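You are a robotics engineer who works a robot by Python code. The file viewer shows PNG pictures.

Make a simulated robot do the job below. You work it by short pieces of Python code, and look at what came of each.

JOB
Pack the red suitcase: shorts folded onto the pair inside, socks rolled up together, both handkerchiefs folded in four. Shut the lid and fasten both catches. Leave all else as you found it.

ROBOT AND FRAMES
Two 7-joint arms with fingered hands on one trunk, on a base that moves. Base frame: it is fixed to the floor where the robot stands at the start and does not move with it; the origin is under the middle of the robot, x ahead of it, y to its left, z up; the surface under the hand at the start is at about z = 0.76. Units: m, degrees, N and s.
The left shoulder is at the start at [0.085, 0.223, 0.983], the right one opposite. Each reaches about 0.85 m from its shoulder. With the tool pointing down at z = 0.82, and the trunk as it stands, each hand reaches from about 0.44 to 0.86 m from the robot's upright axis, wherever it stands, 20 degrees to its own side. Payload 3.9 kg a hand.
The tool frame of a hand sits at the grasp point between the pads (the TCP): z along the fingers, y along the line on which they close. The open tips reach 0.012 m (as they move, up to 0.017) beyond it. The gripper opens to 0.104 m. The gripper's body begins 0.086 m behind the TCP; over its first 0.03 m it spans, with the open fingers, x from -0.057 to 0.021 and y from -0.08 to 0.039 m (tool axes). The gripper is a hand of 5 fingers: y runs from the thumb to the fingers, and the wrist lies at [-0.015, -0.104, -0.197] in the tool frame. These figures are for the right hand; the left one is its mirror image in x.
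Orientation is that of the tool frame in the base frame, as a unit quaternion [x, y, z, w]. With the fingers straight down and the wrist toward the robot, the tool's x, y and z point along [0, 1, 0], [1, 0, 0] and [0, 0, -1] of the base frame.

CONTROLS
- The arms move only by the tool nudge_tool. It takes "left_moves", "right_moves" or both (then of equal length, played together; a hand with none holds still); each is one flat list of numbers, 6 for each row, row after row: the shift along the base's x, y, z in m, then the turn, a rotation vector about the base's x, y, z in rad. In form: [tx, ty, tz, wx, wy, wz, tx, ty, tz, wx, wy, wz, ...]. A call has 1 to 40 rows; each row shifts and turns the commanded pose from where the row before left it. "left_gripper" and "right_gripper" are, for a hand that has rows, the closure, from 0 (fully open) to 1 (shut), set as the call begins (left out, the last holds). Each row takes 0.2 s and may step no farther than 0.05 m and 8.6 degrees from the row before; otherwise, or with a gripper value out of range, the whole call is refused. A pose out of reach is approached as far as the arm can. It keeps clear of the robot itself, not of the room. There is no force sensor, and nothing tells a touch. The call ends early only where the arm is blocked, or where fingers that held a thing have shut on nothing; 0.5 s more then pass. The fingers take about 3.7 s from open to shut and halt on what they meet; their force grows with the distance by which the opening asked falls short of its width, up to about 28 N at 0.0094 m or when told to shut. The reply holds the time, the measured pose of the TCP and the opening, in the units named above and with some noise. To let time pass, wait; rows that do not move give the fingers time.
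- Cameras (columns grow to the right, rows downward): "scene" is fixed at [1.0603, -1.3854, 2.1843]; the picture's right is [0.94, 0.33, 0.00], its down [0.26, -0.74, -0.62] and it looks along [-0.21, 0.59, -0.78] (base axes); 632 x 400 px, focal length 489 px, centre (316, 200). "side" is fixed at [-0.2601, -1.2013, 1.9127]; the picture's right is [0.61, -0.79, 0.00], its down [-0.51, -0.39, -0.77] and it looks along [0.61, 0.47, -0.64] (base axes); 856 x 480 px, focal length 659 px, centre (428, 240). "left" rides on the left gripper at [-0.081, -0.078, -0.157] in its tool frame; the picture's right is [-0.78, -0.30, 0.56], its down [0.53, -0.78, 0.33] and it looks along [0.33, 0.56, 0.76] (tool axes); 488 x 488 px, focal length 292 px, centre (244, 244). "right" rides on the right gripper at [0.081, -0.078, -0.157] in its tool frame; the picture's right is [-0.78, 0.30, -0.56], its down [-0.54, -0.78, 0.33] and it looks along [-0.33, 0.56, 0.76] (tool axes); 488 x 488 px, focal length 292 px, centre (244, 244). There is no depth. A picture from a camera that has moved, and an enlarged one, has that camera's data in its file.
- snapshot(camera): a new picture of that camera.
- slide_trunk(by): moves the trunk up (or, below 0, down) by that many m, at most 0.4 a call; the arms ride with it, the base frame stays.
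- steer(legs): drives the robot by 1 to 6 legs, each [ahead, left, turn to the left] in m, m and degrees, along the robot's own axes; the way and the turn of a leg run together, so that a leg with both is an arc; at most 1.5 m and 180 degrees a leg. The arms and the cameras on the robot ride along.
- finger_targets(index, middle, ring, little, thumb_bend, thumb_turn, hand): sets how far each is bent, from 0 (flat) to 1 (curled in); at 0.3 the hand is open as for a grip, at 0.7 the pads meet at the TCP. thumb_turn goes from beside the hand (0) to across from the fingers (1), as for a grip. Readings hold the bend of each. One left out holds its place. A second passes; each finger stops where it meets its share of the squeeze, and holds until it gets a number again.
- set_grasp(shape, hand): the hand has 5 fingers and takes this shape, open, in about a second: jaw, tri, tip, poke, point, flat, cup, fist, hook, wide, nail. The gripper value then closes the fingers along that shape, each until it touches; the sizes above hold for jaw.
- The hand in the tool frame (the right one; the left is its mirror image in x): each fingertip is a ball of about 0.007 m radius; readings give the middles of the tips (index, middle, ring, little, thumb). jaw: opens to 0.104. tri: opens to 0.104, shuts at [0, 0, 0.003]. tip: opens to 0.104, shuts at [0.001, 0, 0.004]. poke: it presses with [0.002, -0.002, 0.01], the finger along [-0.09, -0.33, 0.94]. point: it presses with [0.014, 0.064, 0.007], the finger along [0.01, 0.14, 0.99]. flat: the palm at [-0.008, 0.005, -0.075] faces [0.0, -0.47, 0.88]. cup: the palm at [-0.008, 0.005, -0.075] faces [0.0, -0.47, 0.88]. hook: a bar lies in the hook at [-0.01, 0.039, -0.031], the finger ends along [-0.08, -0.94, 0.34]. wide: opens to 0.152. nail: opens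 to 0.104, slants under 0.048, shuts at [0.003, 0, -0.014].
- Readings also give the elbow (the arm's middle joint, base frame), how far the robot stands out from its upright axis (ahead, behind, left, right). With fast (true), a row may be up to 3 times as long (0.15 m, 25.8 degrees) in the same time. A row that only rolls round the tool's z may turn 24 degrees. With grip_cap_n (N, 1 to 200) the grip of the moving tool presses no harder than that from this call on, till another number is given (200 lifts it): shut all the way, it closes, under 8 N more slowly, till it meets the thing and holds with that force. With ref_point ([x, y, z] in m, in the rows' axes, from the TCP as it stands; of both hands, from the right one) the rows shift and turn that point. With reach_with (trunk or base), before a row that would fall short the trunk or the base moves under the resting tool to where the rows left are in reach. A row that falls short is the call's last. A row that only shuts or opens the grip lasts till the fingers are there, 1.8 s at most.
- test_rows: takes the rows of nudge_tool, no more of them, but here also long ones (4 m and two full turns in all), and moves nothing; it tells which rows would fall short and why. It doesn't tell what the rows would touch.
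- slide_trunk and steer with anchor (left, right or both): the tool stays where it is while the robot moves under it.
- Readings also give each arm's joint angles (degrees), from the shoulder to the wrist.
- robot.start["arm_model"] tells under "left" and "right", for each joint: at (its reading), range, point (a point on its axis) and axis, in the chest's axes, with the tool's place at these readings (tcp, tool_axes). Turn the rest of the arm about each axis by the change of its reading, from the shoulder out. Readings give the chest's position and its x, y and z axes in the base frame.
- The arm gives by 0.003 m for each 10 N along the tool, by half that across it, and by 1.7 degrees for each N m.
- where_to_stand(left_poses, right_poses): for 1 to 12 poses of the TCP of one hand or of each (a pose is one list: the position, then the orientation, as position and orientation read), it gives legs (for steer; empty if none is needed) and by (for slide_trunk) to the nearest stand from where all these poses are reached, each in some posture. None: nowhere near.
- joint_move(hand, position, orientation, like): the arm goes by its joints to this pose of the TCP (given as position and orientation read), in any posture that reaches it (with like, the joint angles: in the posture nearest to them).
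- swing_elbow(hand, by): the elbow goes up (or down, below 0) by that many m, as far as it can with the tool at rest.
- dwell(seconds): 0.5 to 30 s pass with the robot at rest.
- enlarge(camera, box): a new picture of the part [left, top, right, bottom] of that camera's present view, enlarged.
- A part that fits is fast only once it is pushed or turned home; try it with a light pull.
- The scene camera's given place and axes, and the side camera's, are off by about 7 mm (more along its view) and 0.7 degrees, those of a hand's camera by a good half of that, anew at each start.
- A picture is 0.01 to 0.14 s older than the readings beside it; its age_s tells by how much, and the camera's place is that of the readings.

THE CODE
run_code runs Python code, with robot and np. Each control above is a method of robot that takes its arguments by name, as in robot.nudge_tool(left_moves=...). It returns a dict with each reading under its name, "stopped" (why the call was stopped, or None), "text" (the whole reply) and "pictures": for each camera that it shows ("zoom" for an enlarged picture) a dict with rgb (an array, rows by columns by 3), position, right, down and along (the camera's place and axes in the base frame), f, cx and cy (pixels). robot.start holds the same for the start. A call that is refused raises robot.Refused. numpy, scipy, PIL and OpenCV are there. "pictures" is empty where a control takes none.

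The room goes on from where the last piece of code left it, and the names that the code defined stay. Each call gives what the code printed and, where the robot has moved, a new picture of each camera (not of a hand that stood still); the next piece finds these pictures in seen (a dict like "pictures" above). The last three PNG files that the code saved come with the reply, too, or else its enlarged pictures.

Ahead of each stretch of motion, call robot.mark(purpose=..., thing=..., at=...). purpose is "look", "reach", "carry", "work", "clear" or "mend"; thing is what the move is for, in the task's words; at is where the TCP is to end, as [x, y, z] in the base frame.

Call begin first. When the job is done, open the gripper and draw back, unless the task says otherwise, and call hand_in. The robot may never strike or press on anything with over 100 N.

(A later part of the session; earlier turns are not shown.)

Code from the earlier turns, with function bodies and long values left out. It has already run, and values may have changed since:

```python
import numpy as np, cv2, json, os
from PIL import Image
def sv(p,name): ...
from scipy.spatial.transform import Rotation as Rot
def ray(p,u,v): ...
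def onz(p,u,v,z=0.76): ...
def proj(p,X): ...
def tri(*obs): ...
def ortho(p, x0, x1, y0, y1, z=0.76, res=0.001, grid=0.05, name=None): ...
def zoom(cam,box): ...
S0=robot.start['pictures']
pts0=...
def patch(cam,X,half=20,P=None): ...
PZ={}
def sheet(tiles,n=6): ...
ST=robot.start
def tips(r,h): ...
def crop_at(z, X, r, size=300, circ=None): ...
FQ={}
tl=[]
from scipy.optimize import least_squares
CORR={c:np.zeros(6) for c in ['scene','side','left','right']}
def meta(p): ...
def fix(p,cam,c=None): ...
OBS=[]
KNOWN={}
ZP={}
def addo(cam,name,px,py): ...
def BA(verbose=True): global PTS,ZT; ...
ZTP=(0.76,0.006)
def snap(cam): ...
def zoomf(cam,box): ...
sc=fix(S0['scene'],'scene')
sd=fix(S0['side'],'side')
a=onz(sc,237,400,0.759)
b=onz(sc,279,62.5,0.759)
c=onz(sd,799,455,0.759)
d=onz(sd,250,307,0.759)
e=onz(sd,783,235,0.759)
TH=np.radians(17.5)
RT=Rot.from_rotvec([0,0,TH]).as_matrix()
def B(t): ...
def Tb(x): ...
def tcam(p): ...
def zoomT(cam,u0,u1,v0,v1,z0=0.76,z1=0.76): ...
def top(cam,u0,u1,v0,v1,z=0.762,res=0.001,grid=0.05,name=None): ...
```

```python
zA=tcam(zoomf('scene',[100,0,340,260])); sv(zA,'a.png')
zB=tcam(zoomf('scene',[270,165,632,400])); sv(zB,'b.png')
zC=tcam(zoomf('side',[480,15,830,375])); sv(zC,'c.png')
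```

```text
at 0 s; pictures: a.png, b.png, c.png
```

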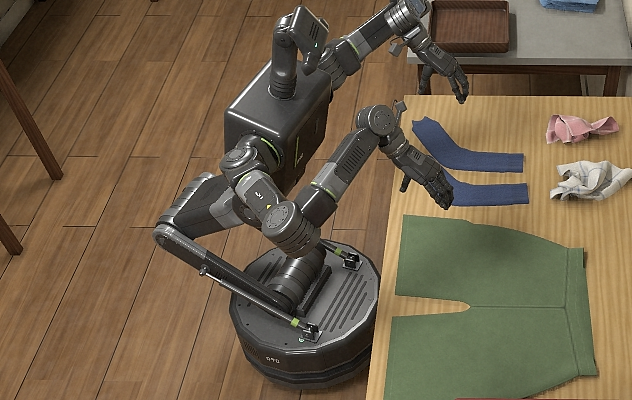

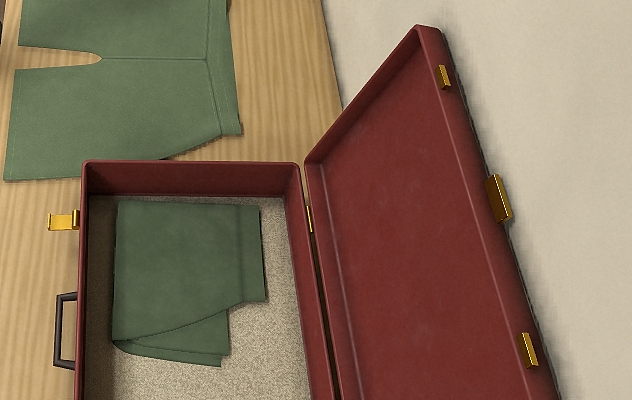

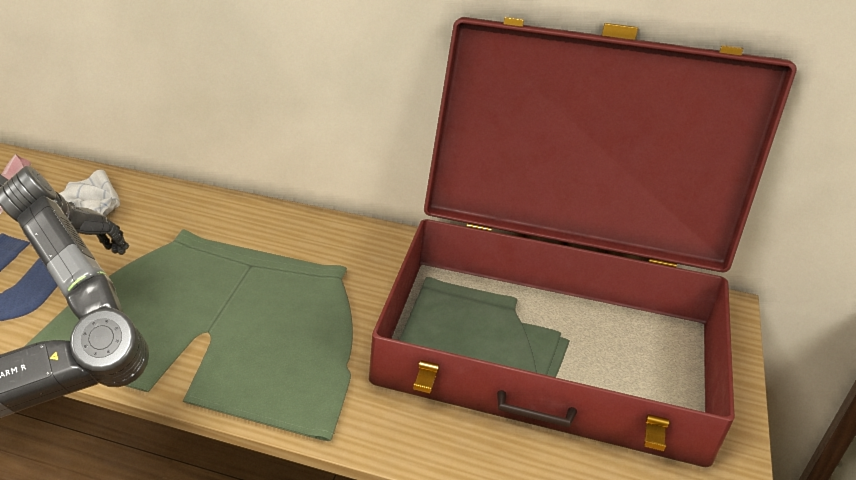

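```python
for n,(a,b) in {'rimNL':((85,162),(374,334)),'rimFL':((297,164),(424,220)),'lidTL':((417,27),(456,20)),'hingeL':((310,219),(479,227)),'tabmid':((504,197),(621,27)),'keepL':((446,76),(514,19)),'keepR':((532,349),(732,48)),
 'catchbar':((76,219),(428,366)),'catchtip':((49,222),(423,386)),'sampFL':((260,207),(426,279)),'sampFR':((266,301),(516,298)),'floorFL':((285,197),(422,266)),'handle':((58,297),(501,406))}.items():
    print(n,*tri((zB,*a),(zC,*b)))
print([onz(zC,*p,0.759) for p in [(371,382),(711,466)]])
print([onz(zC,*p,0.879) for p in [(374,334),(733,415),(727,279)]])
AM=ST['arm_model']
def fk(h,q,full=False):
    m=AM[h];R=np.eye(3);t=np.zeros(3);P=[];A=[]
    for i in range(7):
        a=np.array(m['axis'][i]);p=np.array(m['point'][i])
        P.append(R@p+t);A.append(R@a)
        Ri=Rot.from_rotvec(a/np.linalg.norm(a)*np.radians(q[i]-m['at'][i])).as_matrix()
        t=t+R@(p-Ri@p);R=R@Ri
    x=R@np.array(m['tcp'])+t;Rt=R@np.array(m['tool_axes']).T
    return (x,Rt,np.array(P),np.array(A)) if full else (x,Rt)
for h in('left','right'):
    x,Rt,P,A=fk(h,ST[h+'_joint angles'],True);C=np.array(ST['chest axes']).T
    print(h,C@x+ST['chest position']);print(P@C.T+ST['chest position']);print('wrist in tool',(P-x)@Rt,'\n',A@Rt)
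import inspect
print([m for m in dir(robot) if not m.startswith('_')])
```

```text
rimNL [ 0.5441 -0.815   0.8787] [0.0014872213760195186, 0.0014872213760197598]
rimFL [ 0.9325 -0.8134  0.8769] [0.0006373540801862863, 0.0006373540801863656]
lidTL [ 1.0399 -0.8132  1.2635] [0.0031475901400187145, 0.0031475901400189296]
hingeL [ 0.9397 -0.9275  0.881 ] [8.516122426672008e-05, 8.516122426672037e-05]
tabmid [ 1.0765 -1.1085  1.2792] [0.0008211643941527369, 0.0008211643941526632]
keepL [ 1.0524 -0.9176  1.2769] [0.0010403149044938744, 0.0010403149044941758]
keepR [ 1.0535 -1.2976  1.2771] [0.00044464879332402964, 0.00044464879332457337]
catchbar [ 0.5302 -0.9178  0.8483] [0.00012897248738679386, 0.00012897248738681275]
catchtip [ 0.482  -0.9214  0.8442] [0.0009391931837662297, 0.0009391931837658191]
sampFL [ 0.8779 -0.8419  0.7673] [0.00030592474845942075, 0.00030592474845975295]
sampFR [ 0.8684 -1.0322  0.775 ] [0.0007765968457936599, 0.0007765968457933206]
floorFL [ 0.9281 -0.8199  0.7632] [0.003134627965183344, 0.0031346279651836475]
handle [ 0.5038 -1.0536  0.8223] [0.00017466714584359055, 0.000174667145843765]
[array([ 0.5466, -0.8155,  0.759 ]), array([ 0.5503, -1.4084,  0.759 ])]
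[array([ 0.545 , -0.8137,  0.879 ]), array([ 0.5541, -1.4069,  0.879 ]), array([ 0.9316, -1.4055,  0.879 ])]
left [0.4305 0.2225 0.9794]
[[0.0847 0.1535 0.9833]
 [0.0847 0.223  0.9833]
 [0.1269 0.3096 1.0028]
 [0.2381 0.5027 1.0608]
 [0.2764 0.4231 1.1052]
 [0.326  0.2368 1.1767]
 [0.3591 0.2369 1.1329]]
wrist in tool [[-0.0685 -0.3458 -0.004 ]
 [ 0.001  -0.3457 -0.0038]
 [ 0.0876 -0.3035 -0.0232]
 [ 0.2807 -0.192  -0.0805]
 [ 0.2011 -0.1538 -0.1252]
 [ 0.015  -0.1045 -0.1973]
 [ 0.015  -0.0714 -0.1534]] 
 [[-1.     -0.0013 -0.0028]
 [ 0.0031 -0.4224 -0.9064]
 [-0.8813 -0.4295  0.1972]
 [-0.1324  0.6249  0.7694]
 [ 0.9052 -0.2402  0.3508]
 [-0.4067 -0.7297  0.5498]
 [-0.     -0.6018 -0.7987]]
right [ 0.5255 -0.1472  0.9707]
[[ 0.0848 -0.1536  0.9832]
 [ 0.0848 -0.2231  0.9832]
 [ 0.1549 -0.2891  1.0027]
 [ 0.3295 -0.4289  1.0569]
 [ 0.3705 -0.3485  1.0971]
 [ 0.4207 -0.1621  1.1679]
 [ 0.4539 -0.1621  1.124 ]]
wrist in tool [[-0.0061 -0.4407 -0.0131]
 [-0.0756 -0.4407 -0.0131]
 [-0.1416 -0.3706 -0.0323]
 [-0.2817 -0.1961 -0.0862]
 [-0.2014 -0.155  -0.1264]
 [-0.015  -0.1045 -0.1973]
 [-0.015  -0.0714 -0.1533]] 
 [[-1.     -0.0007  0.0011]
 [ 0.0009  0.2656  0.9641]
 [-0.6725  0.7138 -0.1959]
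 [-0.2124 -0.4397 -0.8727]
 [ 0.9061  0.2457 -0.3444]
 [ 0.4068 -0.7296  0.5497]
 [ 0.      0.6018  0.7986]]
['Refused', 'start']
at 0 s; pictures: none, as the robot has not moved
```

```python
def rodr(a,t):
    K=np.array([[0,-a[2],a[1]],[a[2],0,-a[0]],[-a[1],a[0],0]]);return np.eye(3)+np.sin(t)*K+(1-np.cos(t))*K@K
AMn={h:dict(a=np.array(AM[h]['axis'])/np.linalg.norm(AM[h]['axis'],axis=1)[:,None],p=np.array(AM[h]['point']),at=np.array(AM[h]['at']),rg=np.array(AM[h]['range']),tcp=np.array(AM[h]['tcp']),R=Rot.from_matrix(np.array(AM[h]['tool_axes']).T).as_matrix()) for h in AM}
def fk(h,q):
    m=AMn[h];R=np.eye(3);t=np.zeros(3);P=np.zeros((7,3));A=np.zeros((7,3));d=np.radians(np.asarray(q)-m['at'])
    for i in range(7):
        p=m['p'][i];P[i]=R@p+t;A[i]=R@m['a'][i];Ri=rodr(m['a'][i],d[i]);t=t+R@(p-Ri@p);R=R@Ri
    return R@m['tcp']+t,R@m['R'],P,A
def ik(h,x,R,q0,it=40):
    q=np.array(q0,float);rg=AMn[h]['rg'];lo=rg[:,0]+2;hi=rg[:,1]-2
    for k in range(it):
        y,S,P,A=fk(h,q);e=np.r_[x-y,0.25*Rot.from_matrix(R@S.T).as_rotvec()]
        if np.linalg.norm(e)<3e-4: break
        J=np.vstack([np.cross(A,y-P).T,0.25*A.T])
        w=np.ones(7)
        for _ in range(2):
            Jw=J*w;dq=w*(Jw.T@np.linalg.solve(Jw@Jw.T+2e-4*np.eye(6),e))
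            bad=((q>=hi-.01)&(dq>0))|((q<=lo+.01)&(dq<0))
            if not bad.any(): break
            w[bad]=0
        dq=np.degrees(dq);dq*=min(1,15/np.abs(dq).max());q=np.clip(q+dq,lo,hi)
    return q,np.linalg.norm(e)
CH0=(np.array(ST['chest position'])-[-0.0008,0.0013,0],np.array(ST['chest axes']).T)
def chest_at(u,v,hd,ch=None):
    ch=ch or CH0;Rz=Rot.from_euler('z',hd,degrees=True).as_matrix();return np.array([u,v,0])+Rz@ch[0],Rz@ch[1]
RD=np.array([[0,1,0],[1,0,0],[0,0,-1.]]).T
def ori(yaw=0,pitch=0,roll=0):
    # table frame. yaw: heading of tool y from +u (left +). pitch>0: fingers lean to point along tool y (wrist drops back). roll>0: fingers point to the hand's left
    return Rot.from_euler('z',yaw,degrees=True).as_matrix()@Rot.from_euler('y',-pitch,degrees=True).as_matrix()@Rot.from_euler('x',roll,degrees=True).as_matrix()@RD
def caps(h,q,c):
    y,S,P,A=fk(h,q);W=lambda X:c[0]+c[1]@X;s=1 if h=='right' else -1
    T=lambda t:W(y+S@(np.array(t)*[s,1,1]))
    return [(W(P[1]),W(P[3]),0.058,'upper'),(W(P[3]),W(P[5]),0.052,'fore'),(W(P[5]),T([-.015,-.02,-.09]),0.042,'palm'),(T([-.015,0,-.08]),T([-.012,0.005,-0.025]),0.035,'fing'),(T([.081,-.078,-.157]),T([.06,-.09,-.17]),0.028,'cam')]
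def segd(a,b,c,d):
    s=np.linspace(0,1,9)[:,None];X=a+s*(b-a);t=np.clip((X-c)@(d-c)/((d-c)@(d-c)+1e-12),0,1)[:,None];return np.linalg.norm(X-c-t*(d-c),axis=1).min()
def chestd(cp,c):
    out=9
    for a,b,r,n in cp[1:]:
        X=(a+np.linspace(0,1,7)[:,None]*(b-a)-c[0])@c[1]
        for lo,hi in(([-.10,-.14,-.24],[.12,.14,.10]),([-.06,-.08,.1],[.14,.08,.38])):
            out=min(out,np.linalg.norm(np.maximum(0,np.maximum(np.array(lo)-X,X-hi)),axis=1).min()-r)
    return out
def sim(stand,pl,pr,q0=None,ch=None,pr_=True):
    c=chest_at(*stand,ch=ch);q=dict(q0 or {h:ST[h+'_joint angles'] for h in AM});worst=[0,9,9]
    for i in range(max(len(pl or []),len(pr or []))):
        cp={};es={}
        for h,pp in(('left',pl),('right',pr)):
            es[h]=0
            if pp: x,R=pp[i];q[h],es[h]=ik(h,c[1].T@(np.array(x)-c[0]),c[1].T@R,q[h])
            cp[h]=caps(h,q[h],c)
        dd=min((segd(a[0],a[1],b[0],b[1])-a[2]-b[2],a[3],b[3]) for a in cp['left'] for b in cp['right']);dc=min(chestd(cp[h],c) for h in cp)
        worst=[max(worst[0],*es.values()),min(worst[1],dd[0]),min(worst[2],dc)]
        if pr_: print(i,'L',np.round(q['left']).astype(int),'%.3f'%es['left'],'R',np.round(q['right']).astype(int),'%.3f'%es['right'],'arms %.3f %s-%s'%dd,'chest %.3f'%dc,'elz %.2f %.2f'%(cp['left'][0][1][2],cp['right'][0][1][2]))
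    return worst,q
VC=-0.474
def arc(u,r,t,hs=0.75): return np.array([u,VC+r*np.cos(t),0.77+hs*r*np.sin(t)])
ts=np.linspace(0,np.pi,9)
import itertools,time
t0=time.time();out=[]
for u,v,hd,yl,yr in itertools.product([0.0,0.05,0.1],[-0.45,-0.55,-0.65],[0,15,30,45],[-60],[45]):
    pl=[(arc(0.40,0.30,t),ori(yl)) for t in ts];pr=[(arc(0.835,0.185,t),ori(yr,10,0)) for t in ts]
    w,_=sim((u,v,hd),pl,pr,pr_=False);out.append((round(w[0],3),round(w[1],3),round(w[2],3),u,v,hd))
for o in sorted(out)[:14]:print(o)
print(time.time()-t0)
# chest corners for a size check
for p in [(225,110),(281,136),(329,75),(283,192),(312,172)]: print(p,ray(zA,*p))
```

```text
(np.float64(0.0), np.float64(-0.007), np.float64(-0.028), 0.1, -0.65, 30)
(np.float64(0.023), np.float64(0.008), np.float64(-0.009), 0.05, -0.65, 30)
(np.float64(0.026), np.float64(-0.033), np.float64(-0.03), 0.1, -0.55, 15)
(np.float64(0.041), np.float64(0.037), np.float64(-0.028), 0.1, -0.65, 15)
(np.float64(0.048), np.float64(-0.025), np.float64(-0.038), 0.1, -0.65, 45)
(np.float64(0.05), np.float64(-0.011), np.float64(-0.028), 0.05, -0.55, 15)
(np.float64(0.052), np.float64(0.009), np.float64(-0.036), 0.1, -0.55, 0)
(np.float64(0.056), np.float64(0.026), np.float64(0.033), 0.0, -0.65, 30)
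(np.float64(0.059), np.float64(-0.014), np.float64(-0.002), 0.05, -0.65, 45)
(np.float64(0.073), np.float64(0.003), np.float64(0.015), 0.0, -0.55, 15)
(np.float64(0.074), np.float64(0.053), np.float64(-0.018), 0.05, -0.65, 15)
(np.float64(0.079), np.float64(-0.052), np.float64(-0.041), 0.1, -0.45, 0)
(np.float64(0.082), np.float64(0.022), np.float64(-0.021), 0.05, -0.55, 0)
(np.float64(0.082), np.float64(0.022), np.float64(0.039), 0.0, -0.65, 45)
3.5803351402282715
(225, 110) (array([ 0.5931, -1.6373,  2.1841]), array([-0.3177,  0.7651, -0.56  ]))
(281, 136) (array([ 0.5931, -1.6373,  2.1841]), array([-0.255 ,  0.7614, -0.596 ]))
(329, 75) (array([ 0.5931, -1.6373,  2.1841]), array([-0.194 ,  0.8164, -0.5439]))
(283, 192) (array([ 0.5931, -1.6373,  2.1841]), array([-0.255 ,  0.7164, -0.6495]))
(312, 172) (array([ 0.5931, -1.6373,  2.1841]), array([-0.2191,  0.7399, -0.6361]))
at 0 s; pictures: none, as the robot has not moved
```

```python
def search(pl,pr,us,vs,hds,n=6,q0=None):
    out=[]
    for u,v,hd in itertools.product(us,vs,hds):
        w,q=sim((u,v,hd),pl,pr,pr_=False,q0=q0)
        w2,_=sim((u-0.02,v,hd),pl,pr,pr_=False,q0=q0)
        out.append((round(-min(w[1],0.06)-min(w[2],0.03)+5*w[0]+w2[0],3),*np.round(w,3),u,v,hd))
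    for o in sorted(out)[:n]:print(np.array(o))
for name in ['Lnear','Lfar']:
    for half,ts in (('1',np.radians([0,30,60])),('2',np.radians([120,150,180]))):
        if name=='Lnear':
            pl=[(arc(0.405,0.30,t),ori(-75,-20*t/np.pi)) for t in ts];pr=[(arc(0.83,0.185,t),ori(65,25*t/np.pi,0)) for t in ts];hds=[10,20,30,40]
        else:
            pr=[(arc(0.405,0.30,t),ori(75,25*t/np.pi)) for t in ts];pl=[(arc(0.83,0.185,t),ori(-65,-20*t/np.pi,0)) for t in ts];hds=[-10,-20,-30,-40]
        print(name,half);search(pl,pr,[0.04,0.08,0.12],np.arange(-0.8,-0.1,0.07),hds,n=5)
```

```text
Lnear 1
[ 0.026  0.017  0.234  0.081  0.12  -0.59  40.   ]
[ 0.083  0.027  0.224  0.034  0.12  -0.52  40.   ]
[ 0.101  0.03   0.238  0.142  0.12  -0.66  40.   ]
[ 0.136  0.035  0.228  0.027  0.12  -0.52  30.   ]
[ 0.155  0.039  0.237  0.091  0.12  -0.59  30.   ]
Lnear 2
[ 0.042  0.011  0.06  -0.028  0.12  -0.8   40.   ]
[ 0.077  0.016  0.094 -0.028  0.12  -0.8   30.   ]
[ 0.116  0.027  0.064 -0.003  0.08  -0.8   40.   ]
[ 0.174  0.027  0.028 -0.028  0.12  -0.73  30.   ]
[ 0.197  0.042  0.102  0.003  0.08  -0.8   30.   ]
Lfar 1
[ -0.032   0.      0.093  -0.027   0.12   -0.24  -20.   ]
[ -0.03    0.      0.059  -0.028   0.12   -0.31  -10.   ]
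[ -0.024   0.      0.041  -0.016   0.08   -0.31  -20.   ]
[ -0.01    0.004   0.082  -0.005   0.08   -0.24  -20.   ]
[ -0.001   0.      0.031  -0.028   0.12   -0.31  -20.   ]
Lfar 2
[ -0.016   0.      0.046  -0.028   0.12   -0.73  -20.   ]
[ -0.016   0.      0.048  -0.028   0.08   -0.73  -20.   ]
[  0.003   0.     -0.006   0.004   0.08   -0.8   -20.   ]
[  0.024   0.      0.015  -0.033   0.12   -0.73  -30.   ]
[  0.026   0.     -0.023  -0.002   0.08   -0.8   -30.   ]
at 0 s; pictures: none, as the robot has not moved
```

```python
def drawbox(p,c,lo,hi,im):
    cs=np.array(list(itertools.product(*zip(lo,hi))));X=c[0]+cs@c[1].T;uv=proj(p,X)
    for i in range(8):
        for j in range(i):
            if (cs[i]!=cs[j]).sum()==1: cv2.line(im,tuple(uv[i].astype(int).tolist()),tuple(uv[j].astype(int).tolist()),(255,255,0),1)
c=chest_at(0,0,-17.5)
z=tcam(zoomf('scene',[130,0,280,180]));im=z['rgb'].copy()
drawbox(z,c,[-.10,-.14,-.24],[.12,.14,.10],im);drawbox(z,c,[-.06,-.08,.1],[.14,.08,.38],im);Image.fromarray(im).save('a.png')
z=tcam(zoomf('side',[0,100,260,480]));im=z['rgb'].copy()
drawbox(z,c,[-.10,-.14,-.24],[.12,.14,.10],im);drawbox(z,c,[-.06,-.08,.1],[.14,.08,.38],im);Image.fromarray(im).save('b.png')
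def pose7(x,R): return [float(a) for a in np.r_[B(x),Rot.from_matrix(RT@R).as_quat()]]
for name in ['Lnear','Lfar']:
    for half,ts in (('1',np.radians([0,30,60])),('2',np.radians([120,150,180]))):
        if name=='Lnear':
            pl=[(arc(0.405,0.30,t),ori(-75,-20*t/np.pi)) for t in ts];pr=[(arc(0.83,0.185,t),ori(75,25*t/np.pi,-20)) for t in ts];hds=[10,20,30,40]
        else:
            pr=[(arc(0.405,0.30,t),ori(75,25*t/np.pi)) for t in ts];pl=[(arc(0.83,0.185,t),ori(-75,-20*t/np.pi,20)) for t in ts];hds=[-10,-20,-30,-40]
        print(name,half);search(pl,pr,[0.0,0.04,0.08],np.arange(-0.85,-0.1,0.07),hds,n=4)
        print(robot.where_to_stand(left_poses=[pose7(*p) for p in pl],right_poses=[pose7(*p) for p in pr])['text'])
print(ori(75,0,-20)[:,2],ori(-75,0,20)[:,2])
```

```text
Lnear 1
[ 0.148  0.038  0.216  0.143  0.08  -0.64  40.   ]
[ 0.214  0.049  0.214  0.089  0.08  -0.57  30.   ]
[ 0.227  0.048  0.205  0.044  0.08  -0.5   30.   ]
[ 0.235  0.052  0.21   0.202  0.08  -0.71  40.   ]
legs: [[0.225, -0.075, 0.0], [0.0, 0.0, 30.0]]
by: 0.1
Lnear 2
[-0.027  0.008  0.111  0.022  0.08  -0.85  40.   ]
[ 0.08   0.01   0.045 -0.001  0.08  -0.78  40.   ]
[ 0.085  0.02   0.012  0.053  0.    -0.64  10.   ]
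[ 0.087  0.028  0.149  0.028  0.08  -0.85  30.   ]
legs: [[0.375, -0.45, 0.0], [0.0, 0.0, 15.0]]
by: 0.1
Lfar 1
[ -0.043   0.      0.061  -0.013   0.08   -0.29  -20.   ]
[ -0.041   0.      0.077  -0.018   0.08   -0.29  -10.   ]
[ -0.018   0.      0.021   0.008   0.04   -0.36  -10.   ]
[ -0.011   0.      0.017   0.003   0.04   -0.36  -20.   ]
legs: [[0.225, -0.075, 0.0], [0.0, 0.0, -15.0]]
by: 0.0
Lfar 2
[ -0.052   0.      0.039   0.017   0.04   -0.78  -20.   ]
[ -0.038   0.      0.037   0.002   0.08   -0.78  -20.   ]
[ -0.038   0.      0.038   0.003   0.04   -0.78  -10.   ]
[ -0.03    0.      0.101  -0.028   0.08   -0.71  -10.   ]
legs: [[0.3, -0.3, 0.0], [0.0, 0.0, -30.0]]
by: 0.0
[ 0.3304 -0.0885 -0.9397] [ 0.3304  0.0885 -0.9397]
at 0 s; pictures: scene, side, a.png, b.png
```

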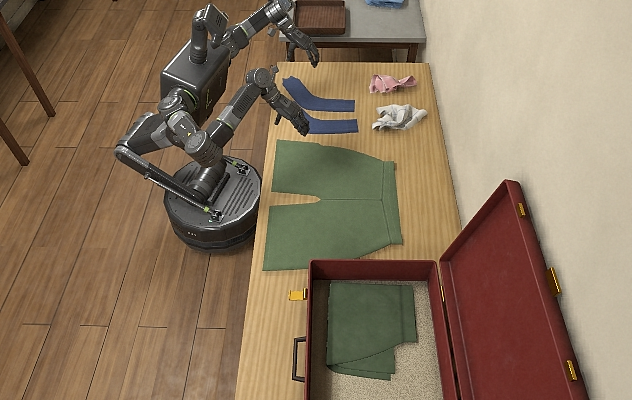

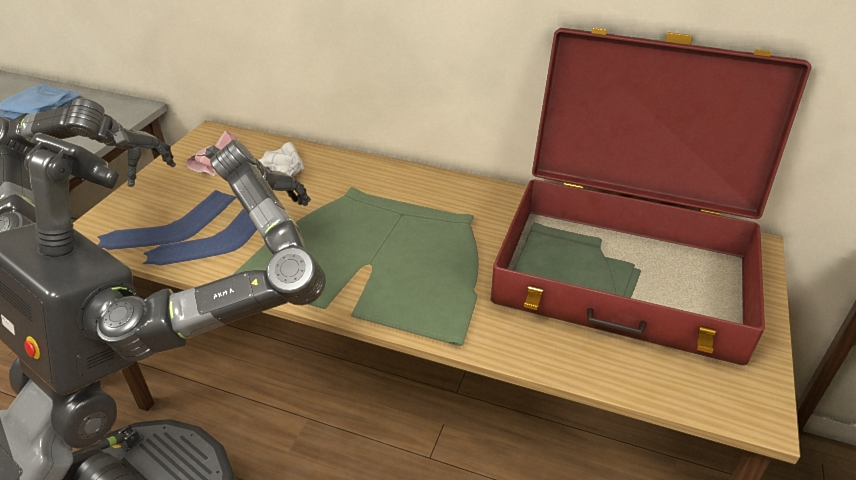

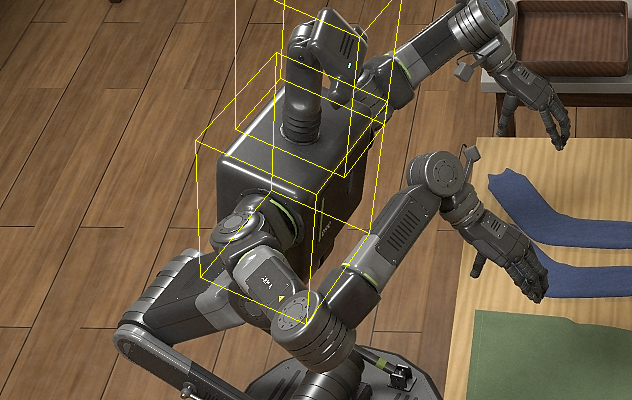

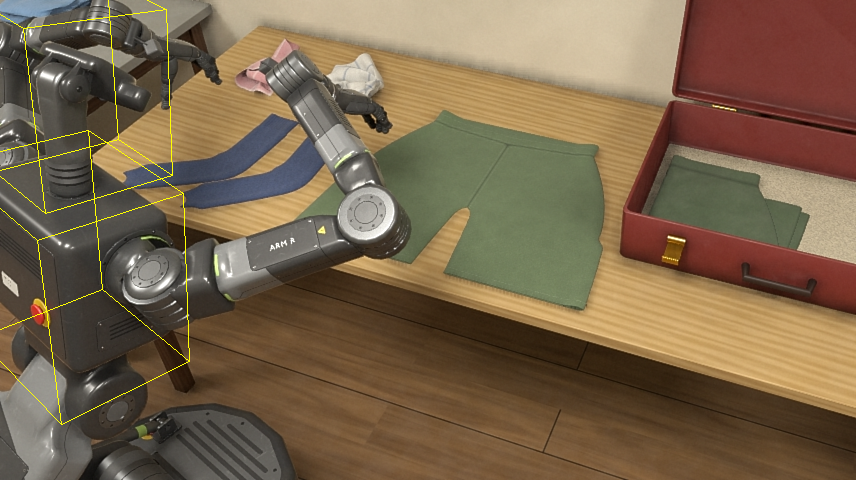

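```python
def chestd(cp,c):
    out=9
    for a,b,r,n in cp[1:]:
        X=(a+np.linspace(0,1,7)[:,None]*(b-a)-c[0])@c[1]
        for lo,hi in(([-.07,-.135,-.21],[.10,.135,.08]),([-.04,-.07,.08],[.10,.07,.31])):
            out=min(out,np.linalg.norm(np.maximum(0,np.maximum(np.array(lo)-X,X-hi)),axis=1).min()-r)
    return out
pl1=[([0.83,-0.29,0.83],ori(-75,0,20)),([0.83,-0.29,0.77],ori(-75,0,20)),([0.83,-0.31,0.84],ori(-75,0,20)),([0.83,-0.335,0.875],ori(-75,-5,20))]
pr1=[([0.405,-0.175,0.83],ori(90,0,0)),([0.405,-0.175,0.77],ori(90,0,0)),([0.405,-0.24,0.88],ori(90,0)),([0.405,-0.335,0.96],ori(90,5))]
pl2=[([0.83,-0.615,0.875],ori(-75,-5,20)),([0.83,-0.64,0.84],ori(-75,-10,20)),([0.83,-0.66,0.78],ori(-75,-20,20))]
pr2=[([0.405,-0.615,0.96],ori(90,5)),([0.405,-0.71,0.88],ori(85,15)),([0.405,-0.775,0.78],ori(80,25))]
for u,v,hd in [(0.08,-0.36,-17.5),(0.09,-0.38,-17.5),(0.09,-0.38,-10)]:
    print(u,v,hd);w,q=sim((u,v,hd),pl1,pr1);sim((u,v-0.28,hd),pl2,pr2,q0=q)
```

```text
0.08 -0.36 -17.5
0 L [105  50 -82  75  94 -56 -41] 0.000 R [ 107  -16  -84   96  -94   59 -170] 0.014 arms 0.026 upper-cam chest 0.031 elz 0.98 1.00
1 L [ 99  50 -84  75  93 -49 -42] 0.000 R [ 114  -18  -98   96  -90   41 -170] 0.008 arms 0.038 upper-cam chest 0.041 elz 0.96 1.03
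2 L [106  47 -83  74  93 -57 -39] 0.000 R [ 115   -4  -80  105  -84   59 -170] 0.025 arms 0.063 upper-fing chest 0.023 elz 0.99 1.04
3 L [112  40 -84  69  92 -64 -36] 0.000 R [  87   -7  -39  113  -94  102 -170] 0.035 arms 0.127 upper-fing chest 0.031 elz 1.01 0.90
0 L [112  40 -84  69  92 -64 -36] 0.000 R [  87   -7  -39  113  -94  102 -170] 0.035 arms 0.127 upper-fing chest 0.031 elz 1.01 0.90
1 L [110  35 -87  65  89 -65 -35] 0.000 R [  83   26  -51  134  -94   74 -170] 0.057 arms 0.200 upper-fing chest 0.045 elz 1.01 0.88
2 L [107  26 -92  57  85 -67 -35] 0.000 R [ 138   40 -145  128 -152  -21 -129] 0.000 arms 0.262 cam-fing chest 0.135 elz 0.99 1.11
0.09 -0.38 -17.5
0 L [105  54 -82  78  95 -56 -42] 0.000 R [ 112  -20  -87   94  -90   54 -170] 0.007 arms 0.006 upper-cam chest 0.034 elz 0.98 1.02
1 L [ 99  54 -84  78  94 -49 -43] 0.000 R [ 112  -21  -97   94  -91   44 -170] 0.004 arms 0.023 upper-cam chest 0.044 elz 0.96 1.02
2 L [106  51 -83  78  94 -57 -39] 0.000 R [ 109  -11  -75  103  -90   66 -170] 0.009 arms 0.038 upper-fing chest 0.002 elz 0.99 1.01
3 L [112  44 -84  73  92 -65 -36] 0.000 R [  99    0  -51  112  -86   85 -170] 0.023 arms 0.112 upper-fing chest 0.018 elz 1.01 0.96
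0 L [112  44 -84  73  92 -65 -36] 0.000 R [  99    0  -51  112  -86   85 -170] 0.023 arms 0.112 upper-fing chest 0.018 elz 1.01 0.96
1 L [110  39 -87  71  89 -65 -34] 0.000 R [  87   28  -57  134  -94   67 -170] 0.047 arms 0.194 upper-fing chest 0.043 elz 1.01 0.90
2 L [107  30 -92  63  85 -67 -33] 0.000 R [ 138   37 -145  131 -138  -19 -141] 0.000 arms 0.262 cam-fing chest 0.117 elz 0.99 1.12
0.09 -0.38 -10
0 L [104  40 -81  70  96 -57 -45] 0.000 R [ 105  -13  -82   98  -97   62 -167] 0.000 arms 0.026 upper-fing chest 0.035 elz 0.98 0.98
1 L [ 99  40 -83  70  94 -51 -46] 0.000 R [  99  -13  -89   99 -103   57 -166] 0.000 arms 0.044 upper-cam chest 0.050 elz 0.96 0.95
2 L [106  38 -82  69  95 -57 -42] 0.000 R [ 109   -3  -75  108  -90   66 -167] 0.000 arms 0.052 upper-fing chest 0.025 elz 0.99 1.01
3 L [111  31 -83  63  94 -64 -40] 0.000 R [ 101    8  -52  117  -84   84 -170] 0.000 arms 0.118 upper-fing chest 0.024 elz 1.02 0.97
0 L [111  31 -83  63  94 -64 -40] 0.000 R [ 101    8  -52  117  -84   84 -170] 0.000 arms 0.118 upper-fing chest 0.024 elz 1.02 0.97
1 L [110  25 -86  60  91 -64 -38] 0.000 R [  79   32  -46  138  -92   74 -170] 0.030 arms 0.207 upper-fing chest 0.040 elz 1.01 0.87
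2 L [107  16 -92  50  87 -66 -39] 0.000 R [ 137   52 -145  137 -162  -12 -122] 0.004 arms 0.260 cam-fing chest 0.105 elz 0.99 1.08
at 0 s; pictures: none, as the robot has not moved
```

```python
def ik(h,x,R,q0,it=40,ns=3):
    q=np.array(q0,float);rg=AMn[h]['rg'];lo=rg[:,0]+2;hi=rg[:,1]-2
    for k in range(it):
        y,S,P,A=fk(h,q);e=np.r_[x-y,0.25*Rot.from_matrix(R@S.T).as_rotvec()]
        if np.linalg.norm(e)<3e-4 and k>ns+3: break
        J=np.vstack([np.cross(A,y-P).T,0.25*A.T])
        w=np.ones(7)
        for _ in range(2):
            Jw=J*w;Ji=Jw.T@np.linalg.inv(Jw@Jw.T+2e-4*np.eye(6));dq=w*(Ji@e)
            if k<ns+3:
                g=np.clip((lo+20-q)/20,0,None)**2-np.clip((q-hi+20)/20,0,None)**2
                dq=dq+w*((np.eye(7)-Ji@Jw)@(w*g*0.15))
            bad=((q>=hi-.01)&(dq>0))|((q<=lo+.01)&(dq<0))
            if not bad.any(): break
            w[bad]=0
        dq=np.degrees(dq);dq*=min(1,15/(1e-9+np.abs(dq).max()));q=np.clip(q+dq,lo,hi)
    return q,np.linalg.norm(e)
def mk(far,near,yf,yn):
    sf=np.sign(yf);sn=np.sign(yn)
    F1=[([0.83,-0.29,0.77],ori(yf,0,-15*sf)),([0.83,-0.335,0.875],ori(yf,0,-15*sf))];N1=[([0.405,-0.175,0.77],ori(yn)),([0.405,-0.335,0.94],ori(yn))]
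    F2=[([0.83,-0.615,0.875],ori(yf,0,-15*sf)),([0.83,-0.66,0.78],ori(yf,15*sf,-15*sf))];N2=[([0.405,-0.615,0.94],ori(yn)),([0.405,-0.775,0.78],ori(yn,15*sn))]
    return ({far:F1,near:N1},{far:F2,near:N2})
t0=time.time()
for far,near,yf,yn,hds in [('left','right',-75,-75,[-20,-35,-50]),('left','right',-75,70,[-5,-15,-25]),('right','left',-75,-80,[0,15,30])]:
    h1,h2=mk(far,near,yf,yn);print(far,yf,yn)
    search(h1['left'],h1['right'],[0.04,0.09],np.arange(-0.6,0.05,0.08),hds,n=4)
    print();search(h2['left'],h2['right'],[0.04,0.09],np.arange(-0.95,-0.3,0.08),hds,n=4)
print(time.time()-t0)
```

```text
left -75 -75
[ -0.09    0.      0.078   0.064   0.09    0.04  -50.   ]
[ -0.083   0.      0.054   0.044   0.09   -0.04  -35.   ]
[ -0.081   0.      0.059   0.1     0.04    0.04  -50.   ]
[ -0.047   0.      0.018   0.041   0.09   -0.12  -20.   ]

[ -0.09    0.      0.13    0.055   0.04   -0.47  -35.   ]
[ -0.09    0.      0.151   0.039   0.09   -0.39  -50.   ]
[ -0.09    0.      0.185   0.049   0.09   -0.39  -35.   ]
[ -0.09    0.      0.186   0.086   0.09   -0.31  -50.   ]
left -75 70
[ -0.089   0.      0.131   0.045   0.09   -0.2   -15.   ]
[ -0.087   0.      0.069   0.066   0.04   -0.28  -15.   ]
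[ -0.079   0.      0.071   0.02    0.09   -0.28  -15.   ]
[-0.071  0.     0.088  0.011  0.09  -0.28  -5.   ]

[ -0.088   0.      0.075   0.046   0.04   -0.71  -15.   ]
[ -0.084   0.      0.117   0.04    0.04   -0.63  -25.   ]
[ -0.08    0.      0.056   0.025   0.09   -0.71  -25.   ]
[ -0.064   0.      0.082   0.004   0.09   -0.71  -15.   ]
right -75 -80
[-0.089  0.     0.068  0.066  0.04  -0.36  30.   ]
[-0.088  0.     0.123  0.063  0.09  -0.44  30.   ]
[-0.084  0.     0.088  0.025  0.09  -0.36  30.   ]
[-0.083  0.     0.081  0.025  0.09  -0.36  15.   ]

[-0.083  0.     0.071  0.044  0.09  -0.79  30.   ]
[-0.043  0.     0.015  0.058  0.04  -0.71  30.   ]
[-0.037  0.     0.029  0.01   0.09  -0.71  30.   ]
[-0.025  0.004  0.031  0.038  0.09  -0.71  15.   ]
14.604400396347046
at 0 s; pictures: none, as the robot has not moved
```

```python
from scipy.interpolate import PchipInterpolator
from scipy.spatial.transform import Slerp
S=dict(ST);CMD={};HS=('left','right');PIC={}
def mp(h,r=None):
    r=r or S;return Tb(r[h+'_position']),RT.T@Rot.from_quat(r[h+'_orientation']).as_matrix()
def sync(*hs):
    for h in hs or HS: CMD[h]=mp(h)
sync()
def tipsT(h,r=None): return Tb(tips(r or S,h))
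def basep():
    x,y,hd=S['robot x, y, heading'];p=Tb([x,y,0]);return np.array([p[0],p[1],hd-17.5])
def chestT(): return Tb(S['chest position']),RT.T@Rot.from_matrix(np.array(S['chest axes']).T).as_matrix()
def chrel():
    b=basep();c=chestT();Rz=Rot.from_euler('z',b[2],degrees=True).as_matrix();return Rz.T@(c[0]-[b[0],b[1],0]),Rz.T@c[1]
def ypr(R):
    e=Rot.from_matrix(R@RD.T).as_euler('ZYX',degrees=True);return np.round([e[0],-e[1],e[2]],1)
def upd(r,show=True):
    S.update({k:v for k,v in r.items() if k!='pictures'})
    for c,p in r.get('pictures',{}).items():
        if c in CORR: PIC[c]=p
    if r.get('stopped'): print('STOPPED:',r['stopped'])
    if show: rep()
    return r
def rep(tp=False):
    print('t=%.1f base'%S['time'],np.round(basep(),3),'trunk',S['trunk travel left (down, up)'])
    for h in HS:
        x,R=mp(h);print(' ',h,x,ypr(R),'err',np.round((x-CMD[h][0])*1000,1),'w',S[h+'_grip_width'],'q',np.round(S[h+'_joint angles']).astype(int),'bend',S[h+'_bend'])
        if tp: print(tipsT(h))
def plan(L=None,R=None,v=0.04,w=7.5,n=None,ease=True,start=None):
    W={h:[(start or CMD)[h]]+[(np.array(p[0],float),p[1]) for p in wp] for h,wp in(('left',L),('right',R)) if wp}
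    m=len(next(iter(W.values())));assert all(len(a)==m for a in W.values())
    d=[max(0.3,*[max(np.linalg.norm(a[i+1][0]-a[i][0])/v,np.degrees(Rot.from_matrix(a[i+1][1]@a[i][1].T).magnitude())/w) for a in W.values()]) for i in range(m-1)]
    T=np.r_[0,np.cumsum(d)];N=n or max(1,int(np.ceil(T[-1]+(1 if ease and T[-1]>2 else 0))))
    while True:
        ww=np.ones(N)
        if ease and N>3: ww[0]=ww[-1]=0.5
        s=np.clip(np.r_[0,np.cumsum(ww)]/ww.sum()*T[-1],0,T[-1]);P={};ok=True
        for h,a in W.items():
            X=PchipInterpolator(T,np.array([p[0] for p in a]))(s);Q=Slerp(T,Rot.from_matrix([p[1] for p in a]))(s)
            P[h]=[(X[i],Q[i].as_matrix()) for i in range(N+1)]
            if np.linalg.norm(np.diff(X,axis=0),axis=1).max()>0.0495 or np.degrees((Q[1:]*Q[:-1].inv()).magnitude()).max()>8.5: ok=False
        if ok: return P
        N+=1
def rows(p): return [float(round(x,6)) for i in range(len(p)-1) for x in np.r_[B(p[i+1][0]-p[i][0]),B(Rot.from_matrix(p[i+1][1]@p[i][1].T).as_rotvec())]]
def test(P):
    r=robot.test_rows(**{h+'_moves':rows(p[:41]) for h,p in P.items()});print(r['text']);return r
def simP(P,every=2,pr_=True):
    f=lambda h:(P[h][::-1][::every][::-1] if h in P else None)
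    return sim(basep(),f('left'),f('right'),q0={h:S[h+'_joint angles'] for h in HS},ch=chrel(),pr_=pr_)[0]
def run(P,lg=None,rg=None,show=True,**kw):
    N=len(next(iter(P.values())))-1
    for i in range(0,N,40):
        a={h+'_moves':rows(p[i:i+41]) for h,p in P.items()}
        if lg is not None: a['left_gripper']=float(lg)
        if rg is not None: a['right_gripper']=float(rg)
        r=robot.nudge_tool(**a,**kw)
        for h,p in P.items(): CMD[h]=p[i:i+41][-1]
        upd(r,False)
        if r.get('stopped'):
            print(r['text'][:600]);sync(*P);rep();raise RuntimeError('stopped')
    if show: rep()
    return r
def move(L=None,R=None,lg=None,rg=None,v=0.04,w=7.5,n=None,ease=True,show=True,**kw):
    return run(plan(L,R,v,w,n,ease),lg,rg,show,**kw)
def leg_to(u,v,hd,frm=None):
    b=basep() if frm is None else frm;th=np.radians(hd-b[2]);a=np.radians(b[2])+th/2
    D=np.array([u-b[0],v-b[1]]);k=1 if abs(th)<1e-6 else (th/2)/np.sin(th/2)
    return [float(k*(np.cos(a)*D[0]+np.sin(a)*D[1])),float(k*(-np.sin(a)*D[0]+np.cos(a)*D[1])),float(np.degrees(th))]
def drive(u,v,hd,**kw):
    r=robot.steer(legs=[leg_to(u,v,hd)],**kw);upd(r,False);sync();rep();return r
def mark(purpose,thing,at): robot.mark(purpose=purpose,thing=thing,at=[float(round(a,3)) for a in B(at)])
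mark('reach','shorts',[0.83,-0.29,0.77])
drive(0.07,-0.31,-15)
oL=ori(-75,0,15);oR=ori(68,0,0)
P=plan(L=[([0.74,-0.25,0.92],ori(-50,0,8)),([0.83,-0.292,0.815],oL)],R=[([0.44,-0.36,0.89],ori(35,0,0)),([0.412,-0.178,0.815],oR)])
test(P);simP(P)
```

```text
t=2.6 base [  0.072  -0.311 -14.7  ] trunk [-0.117, 0.274]
  left [ 0.5458 -0.2055  0.9772] [-14.7  -0.2   0.1] err [0. 0. 0.] w 0.1038 q [130  62 -74 129  89 -98  66] bend [0.3, 0.3, 0.3, 0.3, 0.3, 0.97]
  right [ 0.5428 -0.5868  0.9684] [-14.7  -0.2  -0.1] err [0. 0. 0.] w 0.1038 q [ 121   42  -74  111 -104   97 -114] bend [0.3, 0.3, 0.3, 0.3, 0.3, 0.97]
every row is in reach
left fingertips at the last pose, as now bent (base frame): [[0.905, -0.081, 0.812], [0.92, -0.073, 0.815], [0.933, -0.065, 0.823], [0.94, -0.058, 0.846], [0.847, 0.021, 0.814]]
right fingertips at the last pose, as now bent (base frame): [[0.444, 0.012, 0.813], [0.461, 0.012, 0.812], [0.478, 0.011, 0.816], [0.492, 0.007, 0.835], [0.44, -0.105, 0.814]]
0 L [129  61 -75 126  87 -95  61] 0.000 R [ 120   42  -73  114 -103   96 -114] 0.000 arms 0.157 cam-cam chest 0.157 elz 1.06 1.06
1 L [124  59 -77 114  83 -86  43] 0.000 R [ 118   39  -72  123 -101   92 -115] 0.000 arms 0.141 cam-cam chest 0.126 elz 1.05 1.05
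2 L [119  55 -79 103  82 -78  25] 0.000 R [ 116   33  -72  128 -101   87 -116] 0.000 arms 0.173 cam-fing chest 0.094 elz 1.04 1.04
3 L [115  50 -79  91  85 -72   7] 0.000 R [ 113   24  -74  129 -104   81 -120] 0.000 arms 0.158 cam-fing chest 0.064 elz 1.03 1.03
4 L [111  45 -79  80  87 -67 -10] 0.000 R [ 110   14  -77  126 -107   76 -125] 0.000 arms 0.132 upper-cam chest 0.044 elz 1.01 1.02
5 L [106  39 -79  69  91 -62 -28] 0.000 R [ 107    3  -81  118 -110   70 -134] 0.000 arms 0.080 upper-cam chest 0.032 elz 0.99 1.00
6 L [102  34 -78  60  95 -60 -43] 0.000 R [ 105   -6  -84  110 -109   65 -144] 0.000 arms 0.043 upper-cam chest 0.031 elz 0.97 0.98
at 3 s; pictures: scene, right, left, side
```

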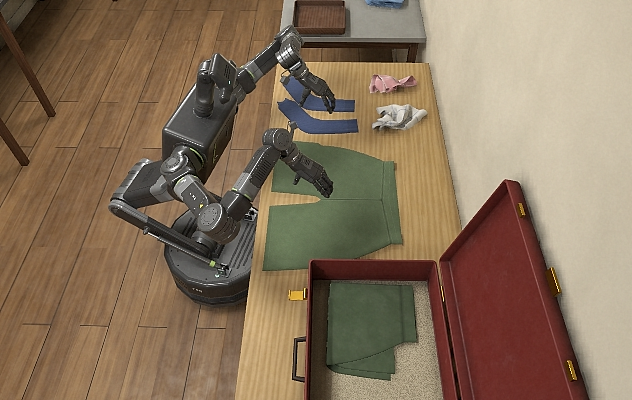

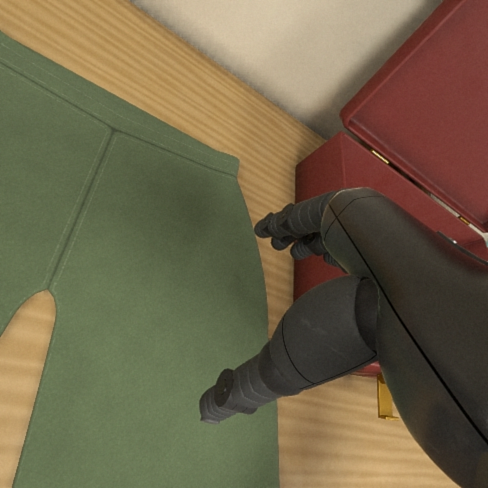

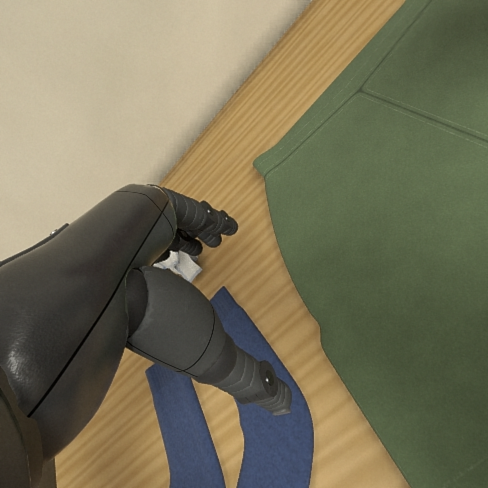

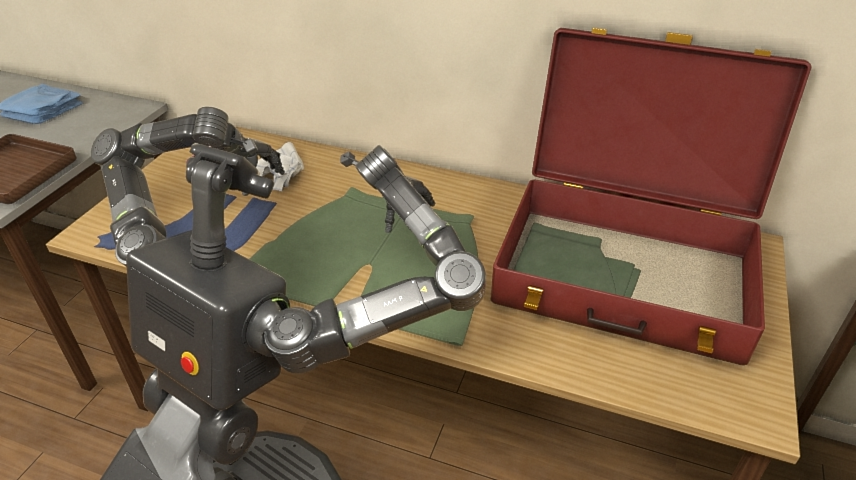

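```python
PZ2={}
def caltiles(cams,names,tag):
    tl=[]
    for cam in cams:
        p=robot.snapshot(camera=cam)['pictures'][cam]
        for k in names:
            X=PTS[k]
            if (X-p['position'])@p['along']<0.05: continue
            z=patch(cam,X,P=p,half=12)
            if z is None: continue
            im=ortho(fix(z,cam),X[0]-0.02,X[0]+0.02,X[1]-0.02,X[1]+0.02,z=X[2],res=0.0002,grid=None)[:200,:200].copy()
            PZ2[tag,cam,k]=(z,fix(z,cam),X.copy())
            cv2.drawMarker(im,(100,100),(255,0,0),cv2.MARKER_CROSS,8,1)
            cv2.putText(im,f'{tag} {cam} {k}',(8,20),cv2.FONT_HERSHEY_SIMPLEX,0.45,(255,255,255),1,cv2.LINE_AA);tl.append(im)
    return tl
def addo2(tag,cam,k,px,py,s=0.0008):
    z,zf,X=PZ2[tag,cam,k];uv=proj(zf,X+[0.02-py*0.0002,0.02-px*0.0002,0]);OBS.append((cam,meta(z),uv[0],uv[1],k,s))
nm=['seam','crotch','hemLo','hemLi','hemRi','hemRo','cB2','cA1']
tl=caltiles(HS,nm,'p1')
move(L=[([0.74,-0.25,0.92],ori(-50,0,8)),([0.83,-0.292,0.815],oL)],R=[([0.44,-0.36,0.89],ori(35,0,0)),([0.412,-0.178,0.815],oR)],lg=0.5,rg=0.5)
print(S['left_fingertips'],S['right_fingertips'])
tl+=caltiles(HS,nm,'p2')
Image.fromarray(sheet(tl)).save('a.png')
```

```text
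t=6.4 base [  0.072  -0.311 -14.7  ] trunk [-0.117, 0.274]
  left [ 0.8288 -0.2918  0.8161] [-75.1   0.   14.9] err [-1.2  0.2  1.1] w 0.0513 q [102  35 -78  62  94 -60 -42] bend [0.5, 0.5, 0.5, 0.49, 0.5, 1.0]
  right [ 0.4106 -0.1779  0.8166] [67.9  0.1  0.1] err [-1.4  0.1  1.6] w 0.0519 q [ 110   -5  -87  111 -107   60 -141] bend [0.5, 0.5, 0.5, 0.5, 0.5, 1.0]
[[-0.0062, 0.0329, 0.0031], [0.0112, 0.033, 0.003], [0.027, 0.0341, -0.0001], [0.0418, 0.0361, -0.0118], [0.0008, -0.0347, 0.0035]] [[0.0055, 0.0325, 0.0039], [-0.0111, 0.033, 0.0044], [-0.0273, 0.0338, -0.0002], [-0.0429, 0.0349, -0.0114], [0.0004, -0.0338, 0.0035]]
at 6 s; pictures: scene, right, left, side, a.png
```

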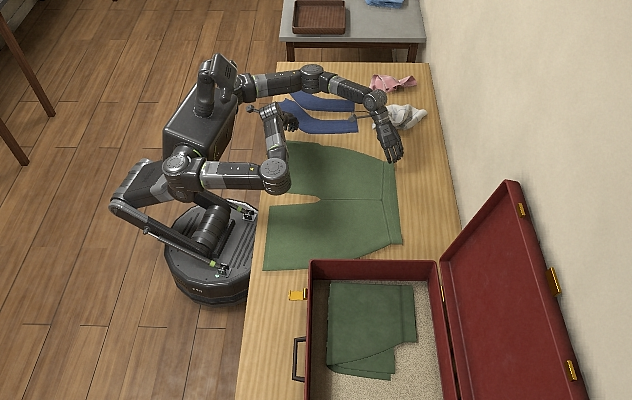

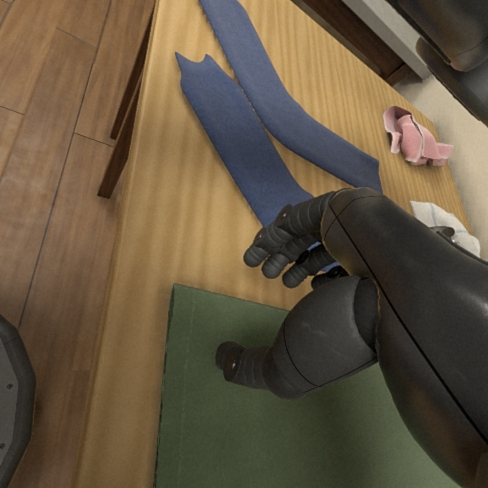

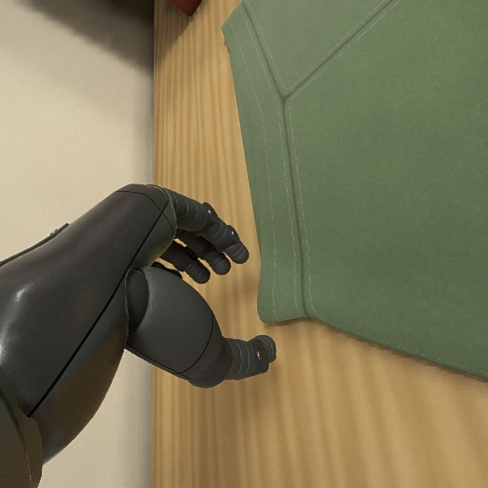

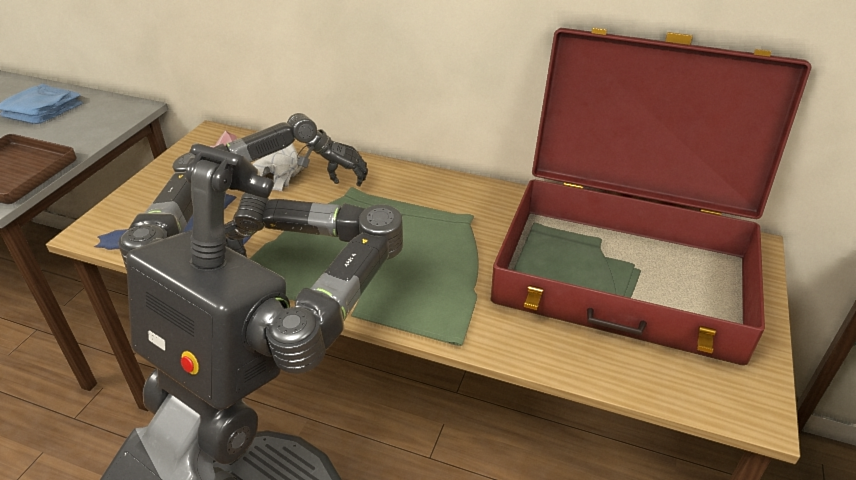

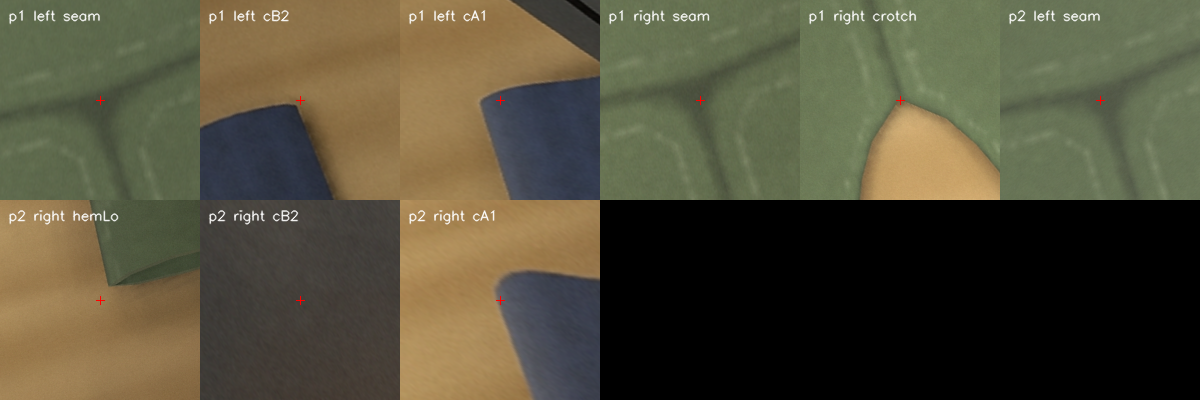

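```python
for a in [('p1','left','seam',97,110),('p1','right','seam',92,103),('p1','right','crotch',101,101),('p2','left','seam',103,108),('p2','right','hemLo',110,86),('p1','left','cB2',96,104,.0015),('p1','left','cA1',81,100,.002)]: addo2(*a)
BA()
sync()
move(L=[([0.826,-0.291,0.775],oL),([0.826,-0.291,0.7675],oL)],R=[([0.412,-0.175,0.775],oR),([0.412,-0.175,0.7675],oR)],v=0.012)
rep(True)
def hz(h,r=0.07,X=None,size=600,circ=False):
    X=mp(h)[0] if X is None else np.array(X)
    return look(h,X,r,size)
def look(cam,X,r,size=600):
    p=tcam(snap(cam));uv=proj(p,X);d=(np.array(X)-p['position'])@p['along'];hp=r*p['f']/d;H,W=p['rgb'].shape[:2]
    z=tcam(zoomf(cam,[max(0,uv[0]-hp),max(0,uv[1]-hp),min(W,uv[0]+hp+1),min(H,uv[1]+hp+1)]))
    return crop_at(z,np.array(X,float),r,size)
def show(qs,name='a.png',n=None): Image.fromarray(sheet([q['rgb'] if isinstance(q,dict) else q for q in qs],n or len(qs))).save(name)
show([hz('left',0.06),hz('right',0.06)])
```

```text
ZT 0.7593500514601293 0.0013228001065069518 cost 12.551391500192516
scene [-2.5 -2.1  6.3] [ 0.58 -0.1   0.7 ]
side [ 0.6 -0.8  3.9] [ 0.31 -0.09 -0.09]
left [0.7 1.5 0.8] [ 0.26  0.09 -0.24]
right [-3.6 -1.8  7.6] [ 0.03 -0.1  -0.17]
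t=8.0 base [  0.072  -0.311 -14.7  ] trunk [-0.117, 0.274]
  left [ 0.8258 -0.2916  0.7737] [-74.9   0.9  15.2] err [-0.2 -0.6  6.2] w 0.0513 q [ 97  36 -77  63  92 -56 -42] bend [0.51, 0.5, 0.5, 0.49, 0.5, 1.0]
  right [ 0.4109 -0.1736  0.7725] [67.9 -0.2  0.2] err [-1.1  1.4  5. ] w 0.0522 q [ 105   -6  -92  110 -113   58 -140] bend [0.5, 0.5, 0.5, 0.5, 0.5, 1.0]
t=8.0 base [  0.072  -0.311 -14.7  ] trunk [-0.117, 0.274]
  left [ 0.8258 -0.2916  0.7737] [-74.9   0.9  15.2] err [-0.2 -0.6  6.2] w 0.0513 q [ 97  36 -77  63  92 -56 -42] bend [0.51, 0.5, 0.5, 0.49, 0.5, 1.0]
[[ 0.8297 -0.3231  0.7698]
 [ 0.8456 -0.3205  0.7742]
 [ 0.8598 -0.3177  0.7814]
 [ 0.8711 -0.3165  0.7966]
 [ 0.8184 -0.2577  0.77  ]]
  right [ 0.4109 -0.1736  0.7725] [67.9 -0.2  0.2] err [-1.1  1.4  5. ] w 0.0522 q [ 105   -6  -92  110 -113   58 -140] bend [0.5, 0.5, 0.5, 0.5, 0.5, 1.0]
[[ 0.418  -0.1414  0.7685]
 [ 0.4336 -0.1472  0.7679]
 [ 0.4489 -0.1525  0.7725]
 [ 0.4638 -0.1574  0.7836]
 [ 0.3992 -0.2044  0.7699]]
at 8 s; pictures: scene, right, left, side, a.png
```

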